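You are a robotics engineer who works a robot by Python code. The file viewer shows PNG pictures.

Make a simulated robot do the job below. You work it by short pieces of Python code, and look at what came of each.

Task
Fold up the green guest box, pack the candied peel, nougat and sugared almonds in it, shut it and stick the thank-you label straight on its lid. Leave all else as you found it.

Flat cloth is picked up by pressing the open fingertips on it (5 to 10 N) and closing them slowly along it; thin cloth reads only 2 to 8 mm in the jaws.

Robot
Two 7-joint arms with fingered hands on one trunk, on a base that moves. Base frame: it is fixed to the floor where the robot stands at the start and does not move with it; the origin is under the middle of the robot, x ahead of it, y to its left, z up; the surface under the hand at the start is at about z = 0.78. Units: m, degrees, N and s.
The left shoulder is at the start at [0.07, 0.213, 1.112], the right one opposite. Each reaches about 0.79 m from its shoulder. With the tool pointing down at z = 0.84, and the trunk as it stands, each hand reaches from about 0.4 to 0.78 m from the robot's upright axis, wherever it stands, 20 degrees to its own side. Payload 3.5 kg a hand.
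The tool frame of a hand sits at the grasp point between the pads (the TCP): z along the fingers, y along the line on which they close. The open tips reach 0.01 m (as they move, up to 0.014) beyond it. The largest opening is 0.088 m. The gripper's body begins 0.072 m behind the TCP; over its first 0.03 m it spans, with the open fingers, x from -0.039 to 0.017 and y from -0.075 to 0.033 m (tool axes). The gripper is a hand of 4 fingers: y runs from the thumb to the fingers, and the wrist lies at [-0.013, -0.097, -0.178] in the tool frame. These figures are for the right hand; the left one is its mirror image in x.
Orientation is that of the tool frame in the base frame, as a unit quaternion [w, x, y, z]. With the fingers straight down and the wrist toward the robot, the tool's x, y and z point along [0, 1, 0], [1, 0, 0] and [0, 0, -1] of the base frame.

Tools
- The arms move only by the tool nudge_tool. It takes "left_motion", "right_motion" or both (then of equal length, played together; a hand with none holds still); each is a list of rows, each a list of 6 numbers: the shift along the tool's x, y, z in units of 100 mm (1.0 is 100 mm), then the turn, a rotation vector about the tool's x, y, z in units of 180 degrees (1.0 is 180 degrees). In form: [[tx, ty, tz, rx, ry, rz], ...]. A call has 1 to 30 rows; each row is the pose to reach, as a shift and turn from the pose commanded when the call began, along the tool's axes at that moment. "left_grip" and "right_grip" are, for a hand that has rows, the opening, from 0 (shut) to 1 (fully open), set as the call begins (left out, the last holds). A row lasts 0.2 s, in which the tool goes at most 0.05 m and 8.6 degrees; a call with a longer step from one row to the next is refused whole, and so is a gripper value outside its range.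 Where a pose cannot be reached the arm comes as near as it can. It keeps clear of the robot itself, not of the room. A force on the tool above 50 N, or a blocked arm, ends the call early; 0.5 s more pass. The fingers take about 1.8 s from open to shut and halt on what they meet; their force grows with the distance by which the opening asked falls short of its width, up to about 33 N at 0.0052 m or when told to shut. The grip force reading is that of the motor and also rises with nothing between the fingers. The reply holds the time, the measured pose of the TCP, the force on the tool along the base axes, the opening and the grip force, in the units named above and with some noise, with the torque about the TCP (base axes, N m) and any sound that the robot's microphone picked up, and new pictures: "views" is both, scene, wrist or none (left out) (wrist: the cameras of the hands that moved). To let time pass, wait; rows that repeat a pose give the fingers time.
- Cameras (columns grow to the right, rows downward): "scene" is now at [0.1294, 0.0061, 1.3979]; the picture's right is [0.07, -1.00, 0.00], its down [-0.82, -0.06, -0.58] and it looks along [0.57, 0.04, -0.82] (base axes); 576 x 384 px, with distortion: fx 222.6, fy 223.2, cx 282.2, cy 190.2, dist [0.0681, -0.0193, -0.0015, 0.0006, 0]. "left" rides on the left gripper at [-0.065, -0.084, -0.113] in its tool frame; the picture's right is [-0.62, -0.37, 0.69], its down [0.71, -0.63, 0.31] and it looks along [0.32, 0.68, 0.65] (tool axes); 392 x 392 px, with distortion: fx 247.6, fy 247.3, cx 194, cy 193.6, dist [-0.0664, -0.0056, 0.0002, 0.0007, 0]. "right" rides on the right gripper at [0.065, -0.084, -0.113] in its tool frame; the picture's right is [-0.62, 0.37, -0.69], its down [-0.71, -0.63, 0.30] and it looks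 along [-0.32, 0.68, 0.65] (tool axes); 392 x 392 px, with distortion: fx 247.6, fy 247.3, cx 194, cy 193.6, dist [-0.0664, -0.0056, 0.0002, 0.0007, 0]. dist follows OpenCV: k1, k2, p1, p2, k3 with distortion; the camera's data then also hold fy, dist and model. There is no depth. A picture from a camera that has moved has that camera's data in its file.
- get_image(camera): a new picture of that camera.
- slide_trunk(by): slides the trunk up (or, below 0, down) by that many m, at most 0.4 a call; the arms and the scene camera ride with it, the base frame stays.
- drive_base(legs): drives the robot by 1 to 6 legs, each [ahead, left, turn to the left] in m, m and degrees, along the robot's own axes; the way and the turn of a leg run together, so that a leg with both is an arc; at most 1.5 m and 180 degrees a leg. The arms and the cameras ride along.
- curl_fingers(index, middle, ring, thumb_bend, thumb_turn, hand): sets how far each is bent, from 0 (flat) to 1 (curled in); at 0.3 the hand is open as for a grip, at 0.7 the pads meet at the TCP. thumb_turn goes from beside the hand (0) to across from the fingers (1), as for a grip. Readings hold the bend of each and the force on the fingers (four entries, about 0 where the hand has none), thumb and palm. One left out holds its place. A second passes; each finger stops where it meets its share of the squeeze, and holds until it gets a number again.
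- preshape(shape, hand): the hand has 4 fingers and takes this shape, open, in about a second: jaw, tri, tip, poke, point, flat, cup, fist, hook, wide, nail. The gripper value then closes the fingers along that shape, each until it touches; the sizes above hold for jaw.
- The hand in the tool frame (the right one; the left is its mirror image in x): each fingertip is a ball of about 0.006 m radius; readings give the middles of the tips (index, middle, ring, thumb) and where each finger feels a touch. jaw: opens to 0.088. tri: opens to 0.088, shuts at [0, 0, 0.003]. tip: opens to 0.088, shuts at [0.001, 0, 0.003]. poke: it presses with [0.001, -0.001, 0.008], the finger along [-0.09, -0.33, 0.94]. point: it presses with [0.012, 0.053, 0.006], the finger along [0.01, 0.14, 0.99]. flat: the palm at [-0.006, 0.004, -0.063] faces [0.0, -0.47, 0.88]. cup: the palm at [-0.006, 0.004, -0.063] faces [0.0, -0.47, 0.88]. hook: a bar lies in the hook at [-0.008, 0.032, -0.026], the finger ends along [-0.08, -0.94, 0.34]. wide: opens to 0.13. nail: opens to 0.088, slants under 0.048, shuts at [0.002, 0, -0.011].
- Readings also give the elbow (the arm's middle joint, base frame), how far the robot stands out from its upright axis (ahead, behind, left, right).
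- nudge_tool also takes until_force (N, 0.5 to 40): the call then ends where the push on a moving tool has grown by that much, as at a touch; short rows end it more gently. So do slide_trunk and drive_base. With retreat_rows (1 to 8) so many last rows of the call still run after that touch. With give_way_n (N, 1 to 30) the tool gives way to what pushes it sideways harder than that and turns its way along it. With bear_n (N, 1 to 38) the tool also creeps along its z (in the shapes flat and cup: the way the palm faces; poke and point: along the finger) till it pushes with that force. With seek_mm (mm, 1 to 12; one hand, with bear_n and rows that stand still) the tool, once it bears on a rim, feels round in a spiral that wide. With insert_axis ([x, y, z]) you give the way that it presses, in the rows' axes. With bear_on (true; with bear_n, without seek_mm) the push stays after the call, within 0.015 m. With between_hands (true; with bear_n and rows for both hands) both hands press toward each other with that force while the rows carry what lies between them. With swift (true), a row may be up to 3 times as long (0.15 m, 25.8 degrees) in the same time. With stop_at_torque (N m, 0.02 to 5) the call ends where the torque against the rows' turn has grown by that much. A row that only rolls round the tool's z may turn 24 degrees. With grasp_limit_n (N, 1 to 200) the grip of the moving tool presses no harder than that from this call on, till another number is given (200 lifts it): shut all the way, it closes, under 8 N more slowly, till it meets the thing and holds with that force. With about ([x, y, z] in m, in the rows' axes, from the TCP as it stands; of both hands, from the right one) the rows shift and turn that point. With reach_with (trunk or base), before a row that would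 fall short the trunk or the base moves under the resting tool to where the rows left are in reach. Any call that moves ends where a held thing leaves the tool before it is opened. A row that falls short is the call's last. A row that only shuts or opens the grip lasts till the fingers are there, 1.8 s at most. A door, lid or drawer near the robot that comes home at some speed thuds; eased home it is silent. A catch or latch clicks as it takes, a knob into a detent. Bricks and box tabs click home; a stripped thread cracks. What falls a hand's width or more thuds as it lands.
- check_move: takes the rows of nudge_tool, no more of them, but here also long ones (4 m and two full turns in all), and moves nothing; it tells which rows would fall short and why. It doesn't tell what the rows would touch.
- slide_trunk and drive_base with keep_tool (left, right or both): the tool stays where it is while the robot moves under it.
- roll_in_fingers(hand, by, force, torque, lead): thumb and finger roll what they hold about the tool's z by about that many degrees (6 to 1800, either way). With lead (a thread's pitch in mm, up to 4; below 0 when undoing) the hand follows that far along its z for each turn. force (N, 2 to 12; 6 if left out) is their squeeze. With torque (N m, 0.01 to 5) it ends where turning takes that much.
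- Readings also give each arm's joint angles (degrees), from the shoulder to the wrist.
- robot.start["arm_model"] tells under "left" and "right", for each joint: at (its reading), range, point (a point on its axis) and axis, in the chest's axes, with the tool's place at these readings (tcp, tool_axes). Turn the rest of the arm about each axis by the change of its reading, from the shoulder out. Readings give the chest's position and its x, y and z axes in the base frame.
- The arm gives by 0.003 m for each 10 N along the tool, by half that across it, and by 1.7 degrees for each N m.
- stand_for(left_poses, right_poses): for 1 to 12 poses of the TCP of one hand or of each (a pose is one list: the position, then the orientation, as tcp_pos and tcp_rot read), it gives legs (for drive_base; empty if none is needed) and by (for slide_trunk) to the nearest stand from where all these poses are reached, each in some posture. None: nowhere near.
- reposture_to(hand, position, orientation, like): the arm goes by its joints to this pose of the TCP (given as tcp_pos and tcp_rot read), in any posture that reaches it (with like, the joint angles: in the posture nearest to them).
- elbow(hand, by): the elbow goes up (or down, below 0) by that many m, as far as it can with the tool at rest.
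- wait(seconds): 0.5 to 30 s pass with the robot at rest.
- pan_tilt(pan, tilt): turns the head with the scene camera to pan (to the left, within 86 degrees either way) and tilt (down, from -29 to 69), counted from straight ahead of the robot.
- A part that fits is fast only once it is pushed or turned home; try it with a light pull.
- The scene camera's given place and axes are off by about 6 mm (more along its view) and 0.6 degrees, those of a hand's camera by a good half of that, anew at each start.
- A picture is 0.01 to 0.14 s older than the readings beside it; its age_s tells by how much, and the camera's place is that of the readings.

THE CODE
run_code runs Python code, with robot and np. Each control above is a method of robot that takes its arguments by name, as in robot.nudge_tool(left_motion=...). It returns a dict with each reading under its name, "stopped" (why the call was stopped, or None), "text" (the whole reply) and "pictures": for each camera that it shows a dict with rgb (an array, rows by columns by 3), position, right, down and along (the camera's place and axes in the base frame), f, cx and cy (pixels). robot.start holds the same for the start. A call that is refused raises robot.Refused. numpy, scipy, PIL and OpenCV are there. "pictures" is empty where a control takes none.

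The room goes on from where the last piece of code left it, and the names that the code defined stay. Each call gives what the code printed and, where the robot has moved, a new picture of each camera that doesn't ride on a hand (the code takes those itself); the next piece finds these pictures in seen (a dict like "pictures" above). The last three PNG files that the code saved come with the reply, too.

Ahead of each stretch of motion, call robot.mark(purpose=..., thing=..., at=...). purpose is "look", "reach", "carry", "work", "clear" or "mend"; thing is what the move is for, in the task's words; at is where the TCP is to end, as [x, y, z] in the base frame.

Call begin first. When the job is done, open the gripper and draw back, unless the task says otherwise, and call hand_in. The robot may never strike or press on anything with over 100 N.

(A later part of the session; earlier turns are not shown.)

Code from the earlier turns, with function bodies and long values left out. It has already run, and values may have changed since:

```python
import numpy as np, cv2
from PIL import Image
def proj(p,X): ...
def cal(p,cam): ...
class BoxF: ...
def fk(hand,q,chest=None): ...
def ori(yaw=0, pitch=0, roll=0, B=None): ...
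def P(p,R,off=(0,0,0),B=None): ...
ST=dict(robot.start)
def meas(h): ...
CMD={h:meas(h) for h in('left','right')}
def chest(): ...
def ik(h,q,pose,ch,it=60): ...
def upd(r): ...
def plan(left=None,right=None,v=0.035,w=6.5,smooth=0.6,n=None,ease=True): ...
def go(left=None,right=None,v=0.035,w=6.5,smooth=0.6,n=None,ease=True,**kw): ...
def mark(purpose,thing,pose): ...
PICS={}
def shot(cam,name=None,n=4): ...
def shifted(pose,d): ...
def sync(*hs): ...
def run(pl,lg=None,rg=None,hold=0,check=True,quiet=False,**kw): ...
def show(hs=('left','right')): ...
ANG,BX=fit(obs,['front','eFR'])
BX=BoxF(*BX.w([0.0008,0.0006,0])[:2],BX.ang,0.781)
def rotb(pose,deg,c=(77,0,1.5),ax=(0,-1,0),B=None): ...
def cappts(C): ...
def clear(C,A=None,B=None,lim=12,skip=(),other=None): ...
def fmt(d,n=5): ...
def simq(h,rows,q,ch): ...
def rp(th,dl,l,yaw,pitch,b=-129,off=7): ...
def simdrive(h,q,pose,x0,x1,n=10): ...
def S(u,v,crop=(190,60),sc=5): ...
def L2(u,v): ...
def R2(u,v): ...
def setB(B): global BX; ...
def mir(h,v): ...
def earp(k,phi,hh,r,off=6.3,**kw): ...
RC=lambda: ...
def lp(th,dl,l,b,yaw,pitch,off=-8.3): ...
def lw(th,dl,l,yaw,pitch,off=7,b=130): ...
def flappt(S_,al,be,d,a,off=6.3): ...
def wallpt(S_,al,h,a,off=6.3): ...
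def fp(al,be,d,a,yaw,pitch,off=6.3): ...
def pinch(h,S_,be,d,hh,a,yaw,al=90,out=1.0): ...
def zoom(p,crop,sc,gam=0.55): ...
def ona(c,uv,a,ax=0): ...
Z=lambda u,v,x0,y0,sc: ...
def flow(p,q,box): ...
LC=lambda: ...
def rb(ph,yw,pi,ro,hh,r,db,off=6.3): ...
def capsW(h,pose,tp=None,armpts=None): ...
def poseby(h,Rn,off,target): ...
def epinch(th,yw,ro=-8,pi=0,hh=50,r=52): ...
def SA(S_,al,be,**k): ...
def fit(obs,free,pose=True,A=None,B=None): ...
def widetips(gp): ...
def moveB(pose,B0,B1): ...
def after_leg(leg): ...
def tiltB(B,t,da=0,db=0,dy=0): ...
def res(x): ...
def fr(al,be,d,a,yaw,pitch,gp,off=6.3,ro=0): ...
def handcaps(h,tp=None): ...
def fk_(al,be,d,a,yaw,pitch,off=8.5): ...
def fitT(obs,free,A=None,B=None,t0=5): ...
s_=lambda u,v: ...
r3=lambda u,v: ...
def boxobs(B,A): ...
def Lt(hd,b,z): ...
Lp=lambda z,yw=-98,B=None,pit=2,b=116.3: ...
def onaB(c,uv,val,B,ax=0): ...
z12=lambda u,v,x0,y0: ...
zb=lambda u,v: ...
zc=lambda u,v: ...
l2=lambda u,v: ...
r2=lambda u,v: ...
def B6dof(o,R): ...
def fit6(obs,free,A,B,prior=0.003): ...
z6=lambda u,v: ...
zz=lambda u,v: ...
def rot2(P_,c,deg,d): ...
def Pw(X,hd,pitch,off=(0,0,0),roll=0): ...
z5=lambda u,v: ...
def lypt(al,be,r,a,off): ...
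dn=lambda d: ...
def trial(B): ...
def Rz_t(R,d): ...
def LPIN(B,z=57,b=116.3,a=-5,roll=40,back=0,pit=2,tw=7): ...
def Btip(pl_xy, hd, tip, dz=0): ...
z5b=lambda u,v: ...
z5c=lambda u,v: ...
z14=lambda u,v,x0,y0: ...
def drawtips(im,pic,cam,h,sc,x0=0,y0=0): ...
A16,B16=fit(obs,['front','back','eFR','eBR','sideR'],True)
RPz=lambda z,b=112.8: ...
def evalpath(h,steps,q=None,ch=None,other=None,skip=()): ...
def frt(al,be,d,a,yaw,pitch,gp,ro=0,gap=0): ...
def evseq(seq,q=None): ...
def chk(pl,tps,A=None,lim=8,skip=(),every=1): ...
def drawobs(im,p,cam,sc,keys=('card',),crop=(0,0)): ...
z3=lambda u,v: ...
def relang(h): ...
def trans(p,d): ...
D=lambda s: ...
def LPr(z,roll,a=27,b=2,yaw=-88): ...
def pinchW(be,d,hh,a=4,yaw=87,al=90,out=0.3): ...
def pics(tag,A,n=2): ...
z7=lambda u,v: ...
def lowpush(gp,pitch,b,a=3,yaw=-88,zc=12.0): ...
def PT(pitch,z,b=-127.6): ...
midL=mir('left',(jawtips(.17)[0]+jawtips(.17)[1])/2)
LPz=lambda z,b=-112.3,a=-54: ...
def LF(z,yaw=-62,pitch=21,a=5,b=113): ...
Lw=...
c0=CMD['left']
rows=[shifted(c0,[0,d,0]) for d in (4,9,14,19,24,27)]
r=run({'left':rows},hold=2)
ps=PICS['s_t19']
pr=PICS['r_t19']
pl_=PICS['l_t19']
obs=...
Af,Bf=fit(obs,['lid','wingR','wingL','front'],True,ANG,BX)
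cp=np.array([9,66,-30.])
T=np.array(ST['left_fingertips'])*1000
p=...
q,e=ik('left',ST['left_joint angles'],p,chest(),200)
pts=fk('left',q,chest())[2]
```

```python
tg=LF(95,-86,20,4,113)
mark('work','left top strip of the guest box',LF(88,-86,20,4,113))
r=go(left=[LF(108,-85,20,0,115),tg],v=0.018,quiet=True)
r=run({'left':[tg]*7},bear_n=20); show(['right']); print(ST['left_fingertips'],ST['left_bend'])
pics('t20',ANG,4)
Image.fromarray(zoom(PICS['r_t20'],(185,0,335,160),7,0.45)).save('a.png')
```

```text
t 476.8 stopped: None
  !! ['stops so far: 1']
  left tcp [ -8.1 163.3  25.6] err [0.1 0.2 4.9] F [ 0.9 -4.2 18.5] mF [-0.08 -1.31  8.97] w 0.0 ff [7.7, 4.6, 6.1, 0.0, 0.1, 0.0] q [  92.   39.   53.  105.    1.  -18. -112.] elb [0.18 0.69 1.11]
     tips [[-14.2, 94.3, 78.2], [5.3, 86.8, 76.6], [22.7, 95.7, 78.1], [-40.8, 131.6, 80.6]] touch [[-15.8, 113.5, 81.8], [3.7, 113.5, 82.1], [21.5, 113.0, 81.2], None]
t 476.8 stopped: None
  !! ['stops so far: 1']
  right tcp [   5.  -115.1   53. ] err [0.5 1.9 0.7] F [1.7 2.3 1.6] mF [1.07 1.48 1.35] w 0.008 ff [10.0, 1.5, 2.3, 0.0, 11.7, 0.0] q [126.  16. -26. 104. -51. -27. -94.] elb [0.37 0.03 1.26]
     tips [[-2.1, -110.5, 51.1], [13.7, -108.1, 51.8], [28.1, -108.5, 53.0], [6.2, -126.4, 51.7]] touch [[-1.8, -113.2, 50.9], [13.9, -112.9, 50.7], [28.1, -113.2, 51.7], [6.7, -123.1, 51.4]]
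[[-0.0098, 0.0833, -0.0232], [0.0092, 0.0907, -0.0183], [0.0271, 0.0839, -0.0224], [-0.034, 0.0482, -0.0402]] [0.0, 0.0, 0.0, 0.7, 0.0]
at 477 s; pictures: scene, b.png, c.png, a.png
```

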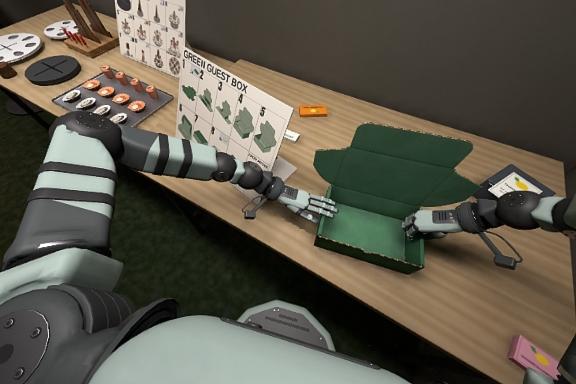

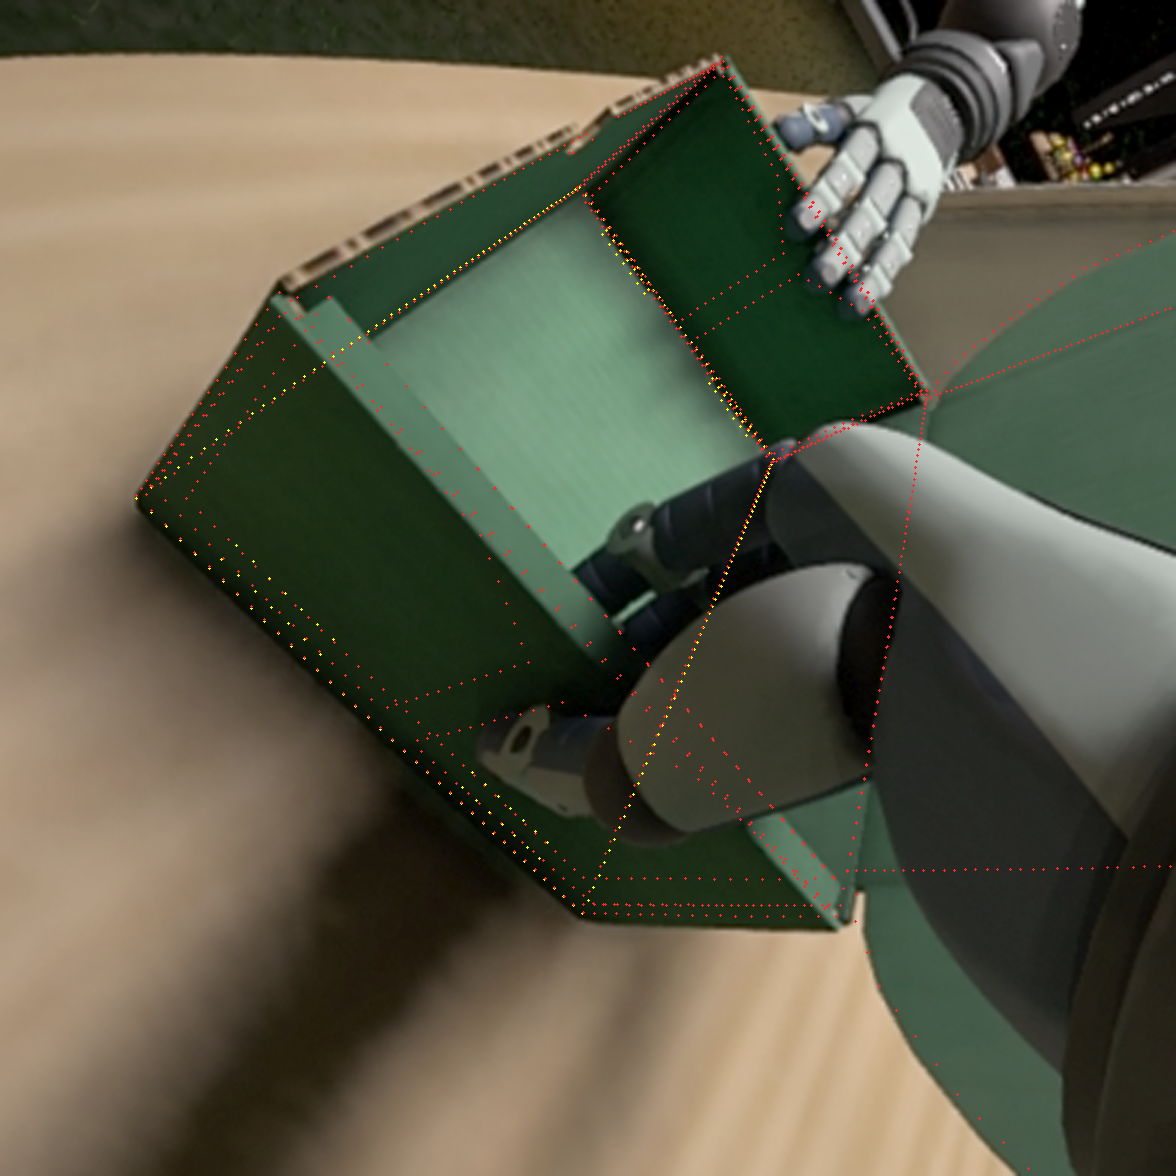

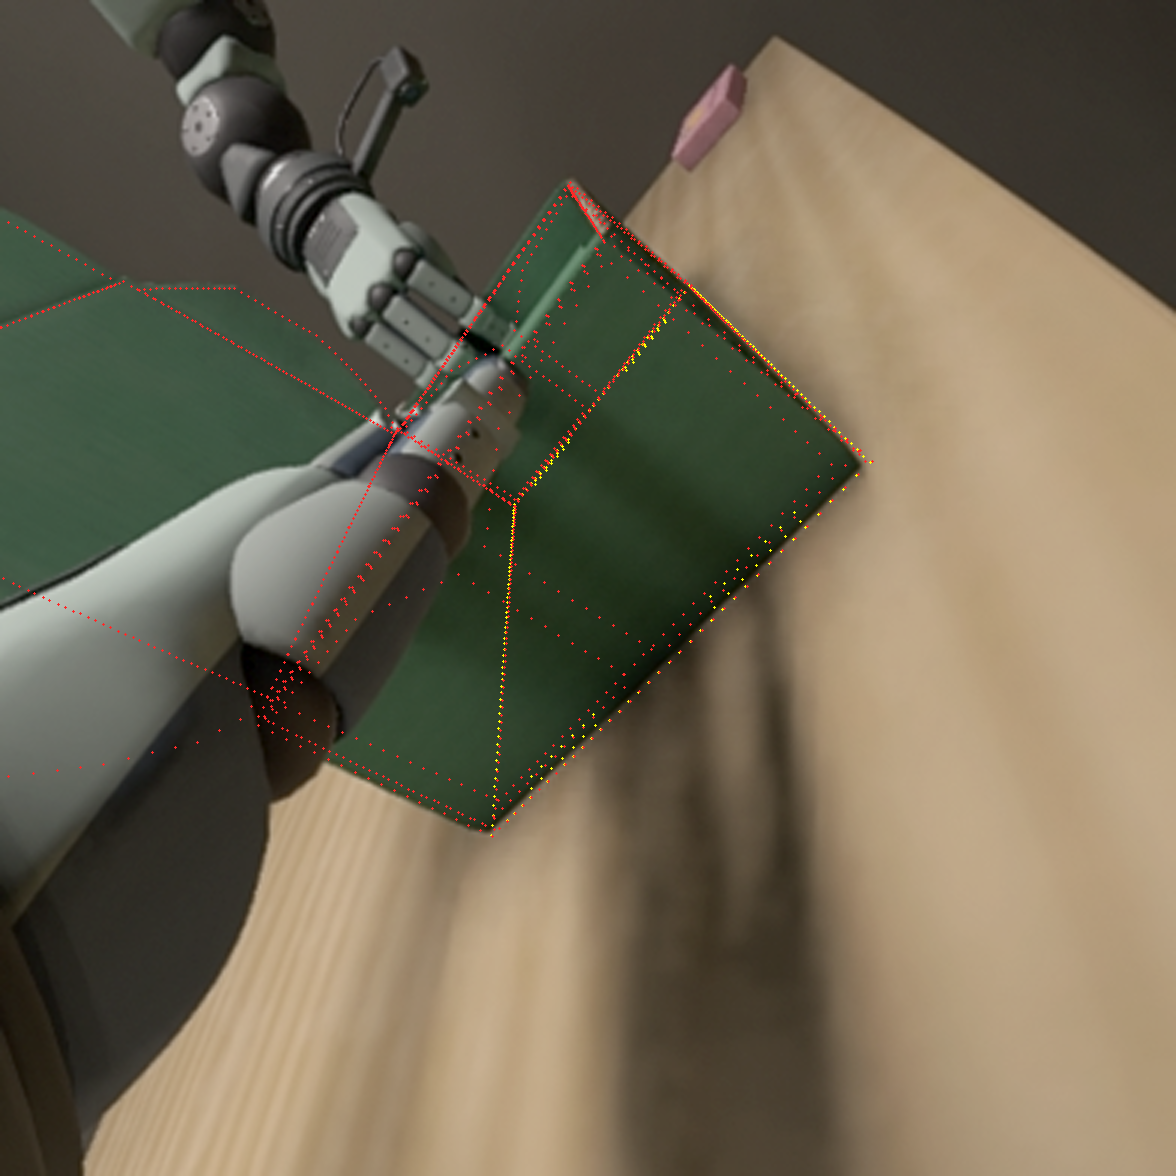

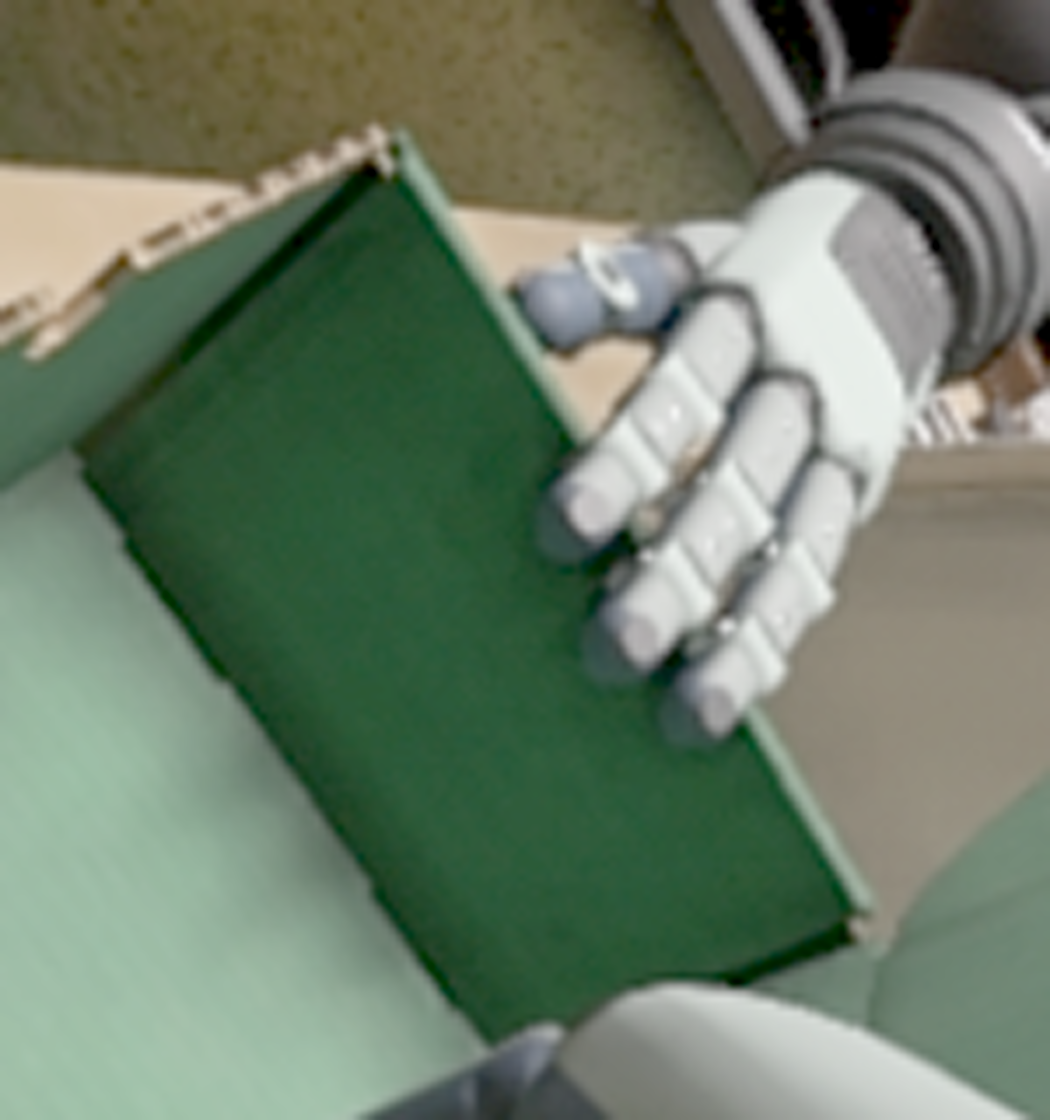

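```python
r=robot.get_image(camera='right'); print({k:(v if k!='pictures' else '...') for k,v in r.items()})
def rect(p,cam,B,bval,a0,a1,z0,z1,sc=12,gam=0.45):
    c=cal(p,cam); aa,zz=np.meshgrid(np.arange(a0,a1,1/sc),np.arange(z1,z0,-1/sc))
    X=B.w(np.c_[aa.ravel(),np.full(aa.size,bval),zz.ravel()]/1000); uv=proj(c,X).astype(np.float32)
    im=cv2.remap(p['rgb'].astype(np.uint8),uv[:,0].reshape(aa.shape),uv[:,1].reshape(aa.shape),cv2.INTER_CUBIC)
    im=im.astype(float); lo,hi=np.percentile(im,[1,99]); return (np.clip((im-lo)/(hi-lo),0,1)**0.8*255).astype(np.uint8)
Bo=BoxF(0.4197272,0.22114609,15.487)
ims=[rect(PICS[k],'left',Bo,-111.5,-78,78,-10,18,9) for k in('l_t15','l_t16','l_t17')]
ims+=[rect(PICS['r_s0'],'right',B16,111.5,-78,78,-10,18,9),rect(PICS['r_s2'],'right',BoxF(0.43395,0.18514,14.23),111.5,-78,78,-10,18,9)]
Image.fromarray(np.vstack(ims)).save('a.png')
```

```text
{'stopped': None, 'text': 'taken', 'taken': '', 'pictures': '...'}
at 477 s; pictures: a.png
```

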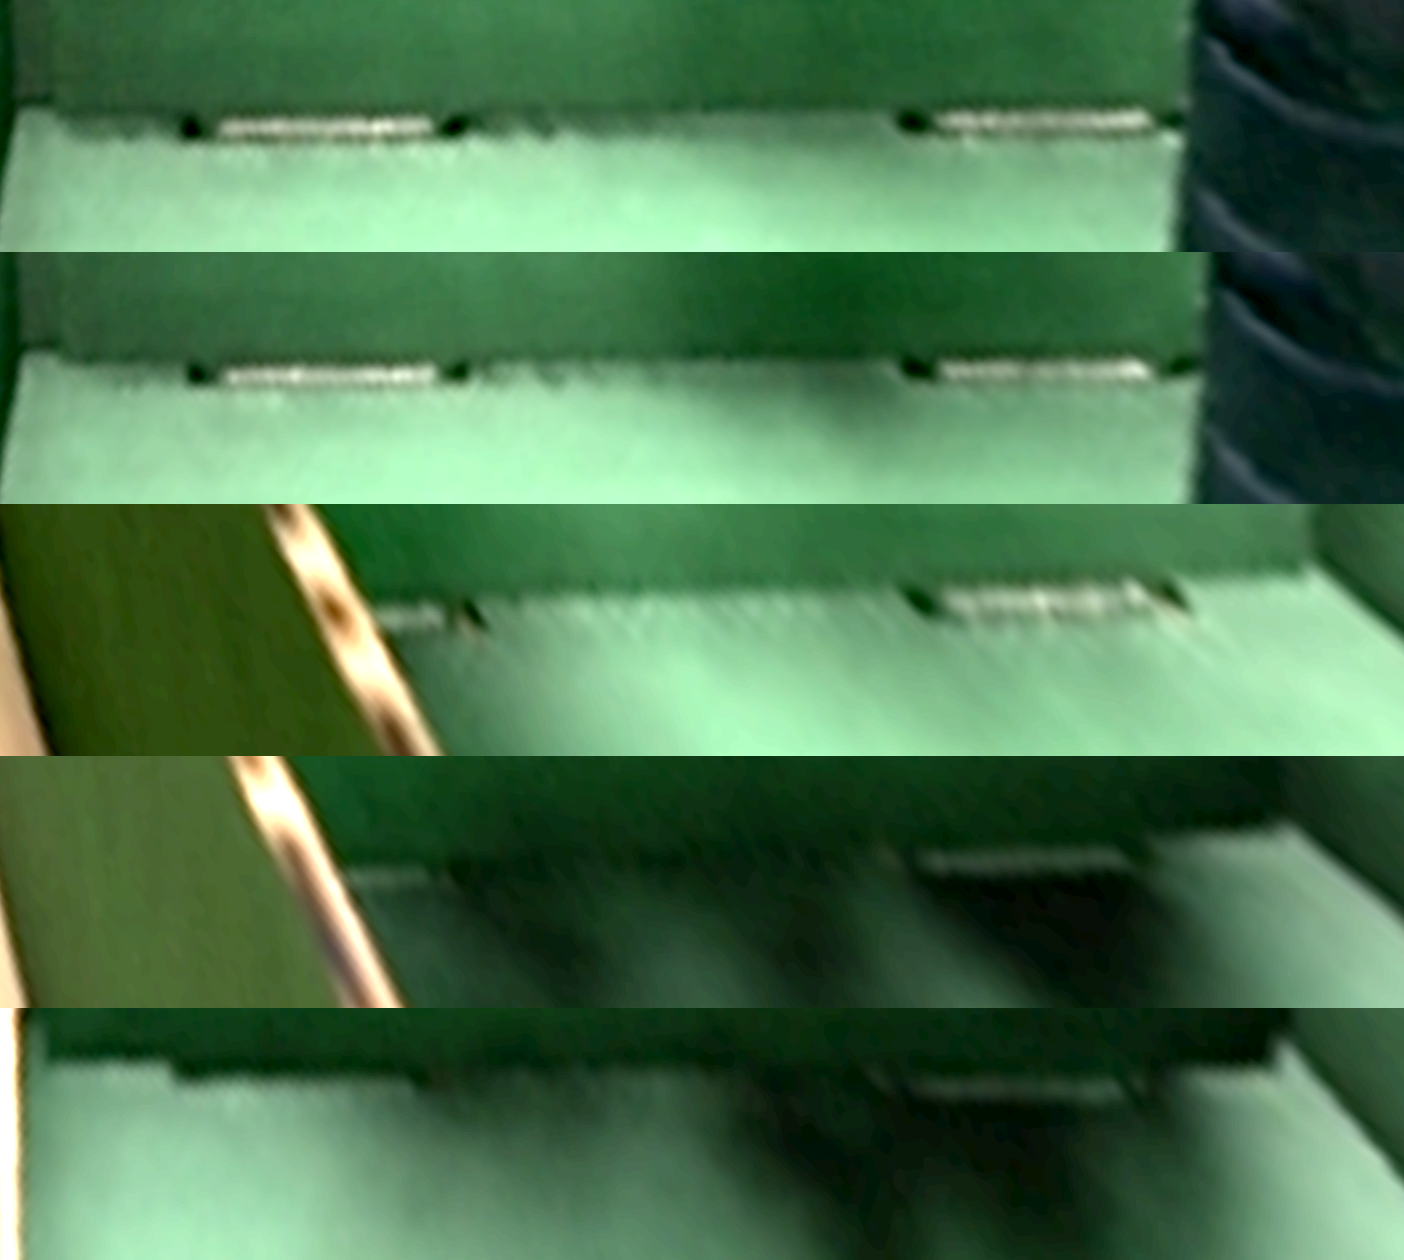

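```python
LCn=LC()
def rpush(gp,pitch,b,z,a=-48,yaw=88):
    tp=widetips(gp); return P([a,b,z],ori(yaw,pitch),(tp[0]+tp[1])/2)
for gp in (0.12,0.25,0.4):
    for pitch in (22,28,34):
      for z in (35,45):
        p=rpush(gp,pitch,105,z); q,e=ik('right',ST['right_joint angles'],p,chest(),150); pts=fk('right',q,chest())[2]
        C=capsW('right',p,widetips(gp),pts); X,r_,n_=cappts(C); Xb=BX.b(X)*1000
        m=Xb[:,2]<84; i=np.argmax((Xb[:,1]+r_*1000)[m])
        print(gp,pitch,z,'contact',np.array(n_)[m][i],'b%.0f z%.0f'%((Xb[:,1]+r_*1000)[m][i],Xb[m][i,2]),q.round()[[1,3,4]],fmt(clear(C,ANG,None,10,('table','s2L','eFL','eBL','sideL','s1L'),LCn),4))
```

```text
0.12 22 35 contact ring1 b118 z70 [ 12. 116. -57.] other idx2/ring1:-8 front/thenar:6 front/idx1:8
0.12 22 45 contact ring1 b118 z80 [ 12. 117. -57.] other idx2/ring1:-8 front/thenar:7 front/idx1:9
0.12 28 35 contact ring1 b114 z70 [ 16. 113. -60.] other idx3/ring1:-6 front/thenar:6 front/idx1:8
0.12 28 45 contact ring1 b114 z80 [ 16. 115. -60.] other idx2/ring1:-7 front/thenar:6 front/idx1:9
0.12 34 35 contact mid2 b113 z49 [ 20. 110. -64.] other idx3/ring1:-5 s1R/fore1:0 s2R/fore1:1 s1R/wrist:3
0.12 34 45 contact mid2 b113 z59 [ 20. 112. -64.] other idx2/ring1:-6 front/thenar:6 front/idx1:8 s1R/fore1:9
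0.25 22 35 contact idx2 b114 z49 [ 13. 116. -57.] other idx3/ring1:-6 front/thenar:6 front/idx1:8
0.25 22 45 contact idx2 b114 z59 [ 13. 117. -57.] other idx2/ring1:-7 front/thenar:6 front/idx1:9
0.25 28 35 contact mid2 b113 z49 [ 17. 113. -61.] other idx3/ring1:-5 front/thenar:6 base/th3:6 front/idx1:7
0.25 28 45 contact mid2 b113 z59 [ 17. 114. -61.] other idx3/ring1:-5 front/thenar:6 front/idx1:8
0.25 34 35 contact mid2 b111 z49 [ 21. 109. -64.] s1R/fore1:-7 s2R/fore1:-6 s1R/wrist:-4 other idx3/ring1:-4
0.25 34 45 contact mid2 b111 z59 [ 21. 111. -64.] other idx3/ring1:-5 s1R/fore1:2 s2R/fore1:3 s1R/wrist:5
0.4 22 35 contact idx2 b112 z49 [ 14. 115. -57.] other idx3/ring1:-4 base/th3:3 front/thenar:6 front/idx1:7
0.4 22 45 contact idx2 b112 z59 [ 14. 117. -57.] other idx3/ring1:-5 front/thenar:6 front/idx1:8 front/th1:10
0.4 28 35 contact mid3 b111 z35 [ 19. 112. -61.] base/th3:-3 other idx3/ring1:-3 front/thenar:5 base/th2:6
0.4 28 45 contact mid3 b111 z45 [ 18. 114. -61.] other idx3/ring1:-4 front/thenar:5 base/th3:7 front/idx1:8
0.4 34 35 contact mid3 b111 z35 [ 22. 108. -65.] s1R/fore1:-15 s2R/fore1:-14 s1R/wrist:-12 sideR/fore1:-11
0.4 34 45 contact mid3 b111 z45 [ 22. 110. -65.] s1R/fore1:-5 s2R/fore1:-4 other idx3/ring1:-4 s1R/wrist:-2
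at 477 s; pictures: none, as the robot has not moved
```

```python
mark('work','left top strip of the guest box',CMD['left'])
r=run({'left':[CMD['left']]*6},bear_n=32); print(ST['left_fingertips'])
pr=shot('right','r_t21',8); pl_=shot('left','l_t21',8)
Image.fromarray(zoom(PICS['r_t21'],(185,0,335,160),7,0.45)).save('a.png')
Image.fromarray(np.hstack([zoom(PICS[k],(165,50,225,125),10,0.55) for k in('l_t20','l_t21')])).save('b.png')
```

```text
t 478.5 stopped: None
  !! ['stops so far: 1']
  left tcp [ -8.  161.2  23.7] err [-0.2  0.5  8.4] F [-0.4 -7.2 32. ] mF [-0.26 -4.85 27.32] w 0.0 ff [15.5, 6.2, 11.0, 0.0, 0.0, 0.0] q [  90.   39.   53.  104.   -1.  -20. -113.] elb [0.18 0.69 1.1 ]
     tips [[-16.1, 94.2, 76.7], [4.1, 86.6, 72.3], [21.4, 96.4, 75.1], [-41.6, 131.0, 79.0]] touch [[-16.6, 112.8, 79.9], [2.6, 113.3, 79.8], [19.9, 112.5, 79.6], None]
[[-0.0107, 0.0822, -0.0224], [0.009, 0.0882, -0.0145], [0.0269, 0.0811, -0.0202], [-0.034, 0.0482, -0.0402]]
at 479 s; pictures: scene, a.png, b.png
```

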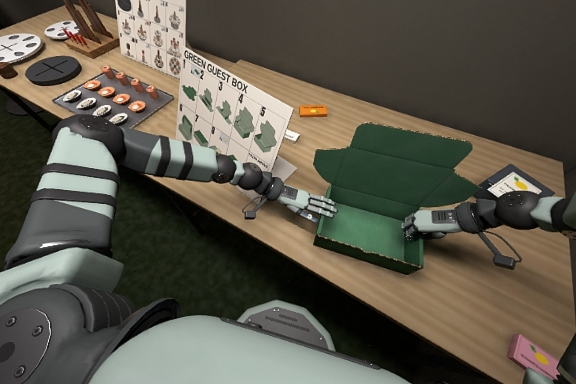

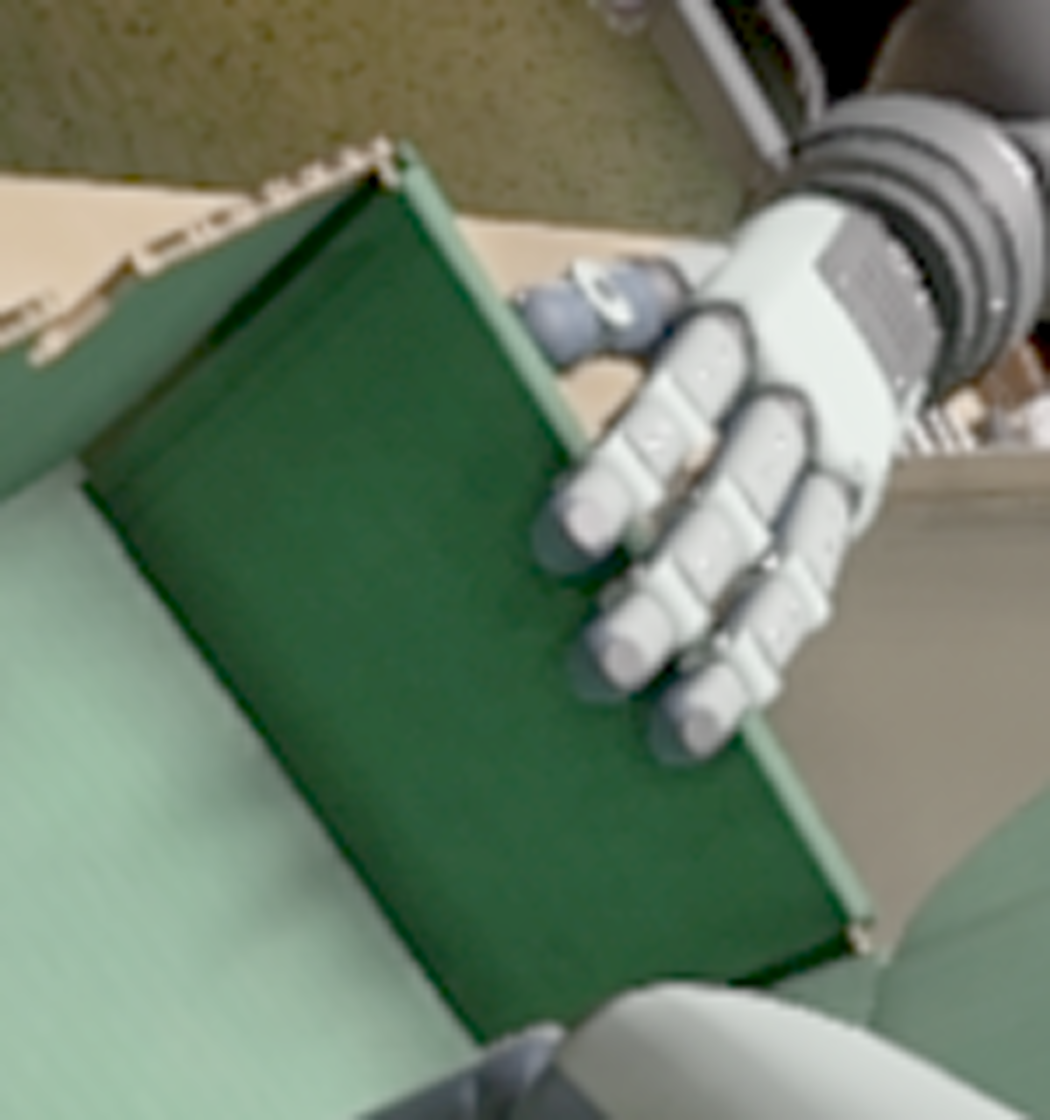

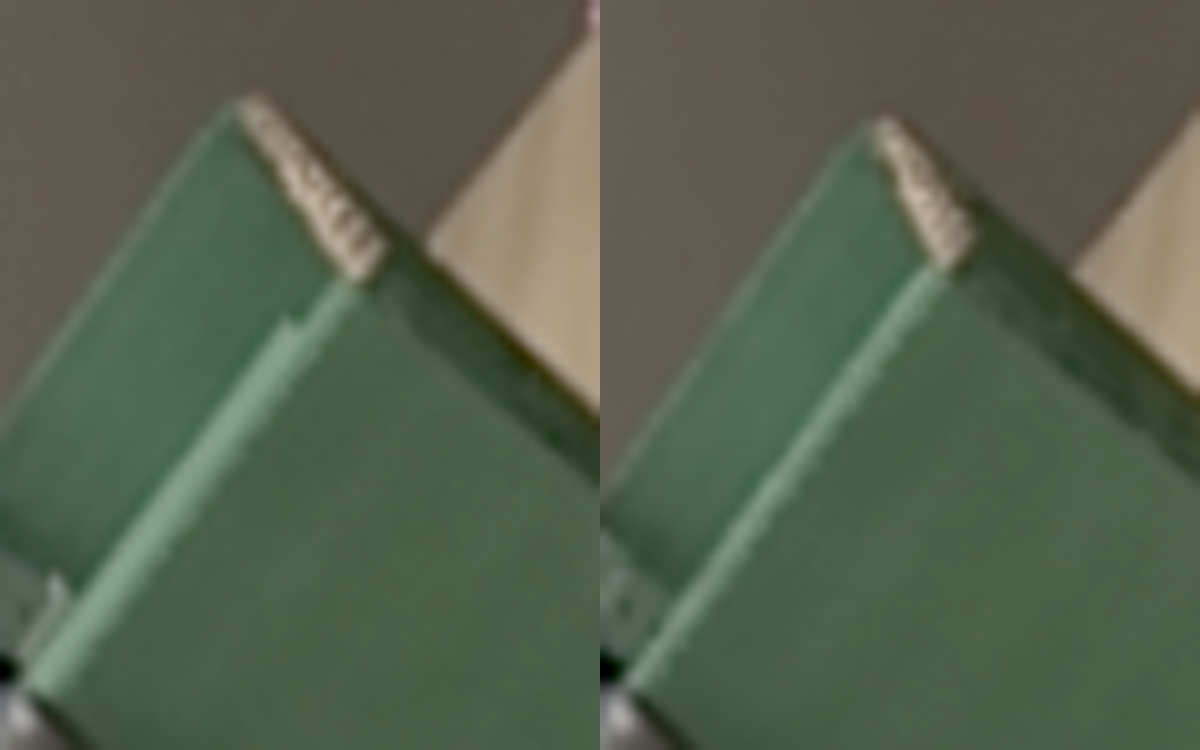

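```python
Lc=CMD['left']
Lback=shifted(Lc,[3,12,9.5])
RPu=lambda b,z=40:rpush(0.4,25,b,z,-46)
Rw=[shifted(CMD['right'],[0,0,22]),shifted(CMD['right'],[-4,4,52]),rpush(0.4,12,-15,125,-30),rpush(0.4,22,62,95,-44),RPu(86,50),RPu(99)]
plR=plan(None,Rw,v=0.04,smooth=0.5)['right']; plR=[CMD['right']]+plR
n=len(plR)
plL=[Lc]*4+[shifted(Lc,[0,0,7]),shifted(Lc,[0,2,14]),shifted(Lc,[2,8,15]),shifted(Lc,[3,12,13])]+[Lback]*(n-8)
pl={'left':plL,'right':plR}; print(n)
chk(pl,{'left':None,'right':widetips(.4)},ANG,lim=8,skip=('s2L','sideL','eBL','eFL'))
print(fmt(clear(capsW('right',RPu(108),widetips(.4)),ANG,None,8,(),capsW('left',shifted(meas('left'),[3,12,0]))),8))
```

```text
10
0  l e0.000 mg42 r e0.000 mg33 y-0.027 | l: s1L/mid1:-4 s1L/ring2:-0 s1L/ring1:1 s1L/idx1:1 || r: 
1  l e0.000 mg42 r e0.000 mg32 y-0.027 | l: s1L/mid1:-4 s1L/ring2:-0 s1L/ring1:1 s1L/idx1:1 || r: 
2  l e0.000 mg42 r e0.000 mg32 y-0.023 | l: s1L/mid1:-4 s1L/ring2:-0 s1L/ring1:1 s1L/idx1:1 || r: 
3  l e0.000 mg42 r e0.000 mg29 y-0.023 | l: s1L/mid1:-4 s1L/ring2:-0 s1L/ring1:1 s1L/idx1:1 || r: 
4  l e0.000 mg41 r e0.000 mg26 y-0.020 | l: s1L/mid1:3 s1L/ring2:4 s1L/th3:4 s1L/ring3:6 || r: 
5  l e0.000 mg40 r e0.000 mg24 y-0.007 | l: s1L/th3:7 s1L/ring3:7 s1L/ring2:7 card/ring_:21 || r: 
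6  l e0.000 mg41 r e0.000 mg23 y0.010 | l: s1L/ring3:2 s1L/idx3:5 s1L/ring2:5 s1L/idx2:8 || r: 
7  l e0.000 mg41 r e0.000 mg24 y0.025 | l: s1L/ring3:-2 s1L/idx3:0 s1L/ring2:3 s1L/mid2:4 || r: 
8  l e0.000 mg41 r e0.000 mg24 y0.036 | l: s1L/ring3:-4 s1L/idx3:-1 s1L/ring2:-1 s1L/idx2:1 || r: other idx3/ring2:12
9  l e0.000 mg41 r e0.000 mg24 y0.045 | l: s1L/ring3:-4 s1L/idx3:-1 s1L/ring2:-1 s1L/idx2:1 || r: other idx3/ring1:2 base/th3:5 table/th3:6 front/thenar:7
s2L/mid3:-4 s2L/idx2:-4 s2L/mid2:-4 s2L/idx3:-4 other idx3/ring1:-4 s2L/ring2:-3 s2L/ring3:-2 s2L/idx1:1
at 479 s; pictures: none, as the robot has not moved
```

```python
cpc=BX.b(Lc[0]+Lc[1]@cp/1000)*1000; print(cpc)
def Lsh(da,db,dz,yw=0): return shifted(rotb(Lc,yw,cpc,(0,0,1)),[da,db,dz])
Lback=Lsh(12,11,9.5,5)
RPu=lambda b,z=40:rpush(0.4,26,b,z,-47)
Rw=[shifted(CMD['right'],[0,0,22]),shifted(CMD['right'],[-4,4,52]),rpush(0.4,12,-15,125,-30),rpush(0.4,22,62,95,-44),RPu(84,52),RPu(97,42)]
plR=[CMD['right']]+plan(None,Rw,v=0.034,smooth=0.5)['right']; n=len(plR)
plL=[Lc]*4+[Lsh(0,0,8),Lsh(2,2,17,1),Lsh(7,7,19,3),Lsh(12,11,17,5),Lsh(12,11,12,5)]+[Lback]*(n-9)
pl={'left':plL,'right':plR}; print(n)
q,e=ik('left',ST['left_joint angles'],Lback,chest()); print(fmt(clear(capsW('left',Lback,None,fk('left',q,chest())[2]),ANG,None,20,('s2L','sideL','eBL','eFL','s1L')),6))
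print(fmt(clear(capsW('right',RPu(105,42),widetips(.4)),ANG,None,8,(),capsW('left',shifted(Lback,[0,0,3]))),8))
mark('reach','left inner flap of the guest box',Rw[-1])
r=run(pl,rg=0.4,grasp_limit_n=200)
pics('t22',ANG,4)
```

```text
[  2.73276883 112.62658174  69.25495021]
11
card/ring_:19 card/wrist:32 card/palm:33
s2L/mid3:-1 s2L/idx3:-1 s2L/idx2:-1 s2L/mid2:-1 s2L/ring2:0 s2L/ring3:1 s2L/idx1:4 s2L/ring1:5
t 483.1 stopped: None
  !! ['stops so far: 1']
  left tcp [ -1.6 176.   25.6] err [-1.7  5.5  0.8] F [-0.6  2.7 20.6] mF None w 0.0 ff [0.0, 0.1, 0.0, 0.1, 20.1, 0.1] q [  93.   41.   52.  106.    1.  -15. -109.] elb [0.17 0.7  1.11]
     tips [[-0.7, 106.7, 72.7], [19.0, 100.7, 71.7], [34.3, 112.9, 66.5], [-29.2, 140.5, 76.8]] touch [None, None, None, [-21.1, 194.8, 80.7]]
  right tcp [-49.1  63.1  30.4] err [ 1.1 -3.5 -0.4] F [ 0.1 -6.8  0.6] mF None w 0.0513 ff [0.1, 0.0, 0.0, 0.0, 0.1, 0.1] q [ 109.   19.   -5.  114.  -61.   -9. -102.] elb [0.4  0.03 1.18]
     tips [[-52.6, 92.4, 41.2], [-37.5, 92.4, 41.0], [-24.5, 90.4, 45.1], [-50.2, 35.6, 12.6]] touch None
at 483 s; pictures: scene, a.png, b.png, c.png
```

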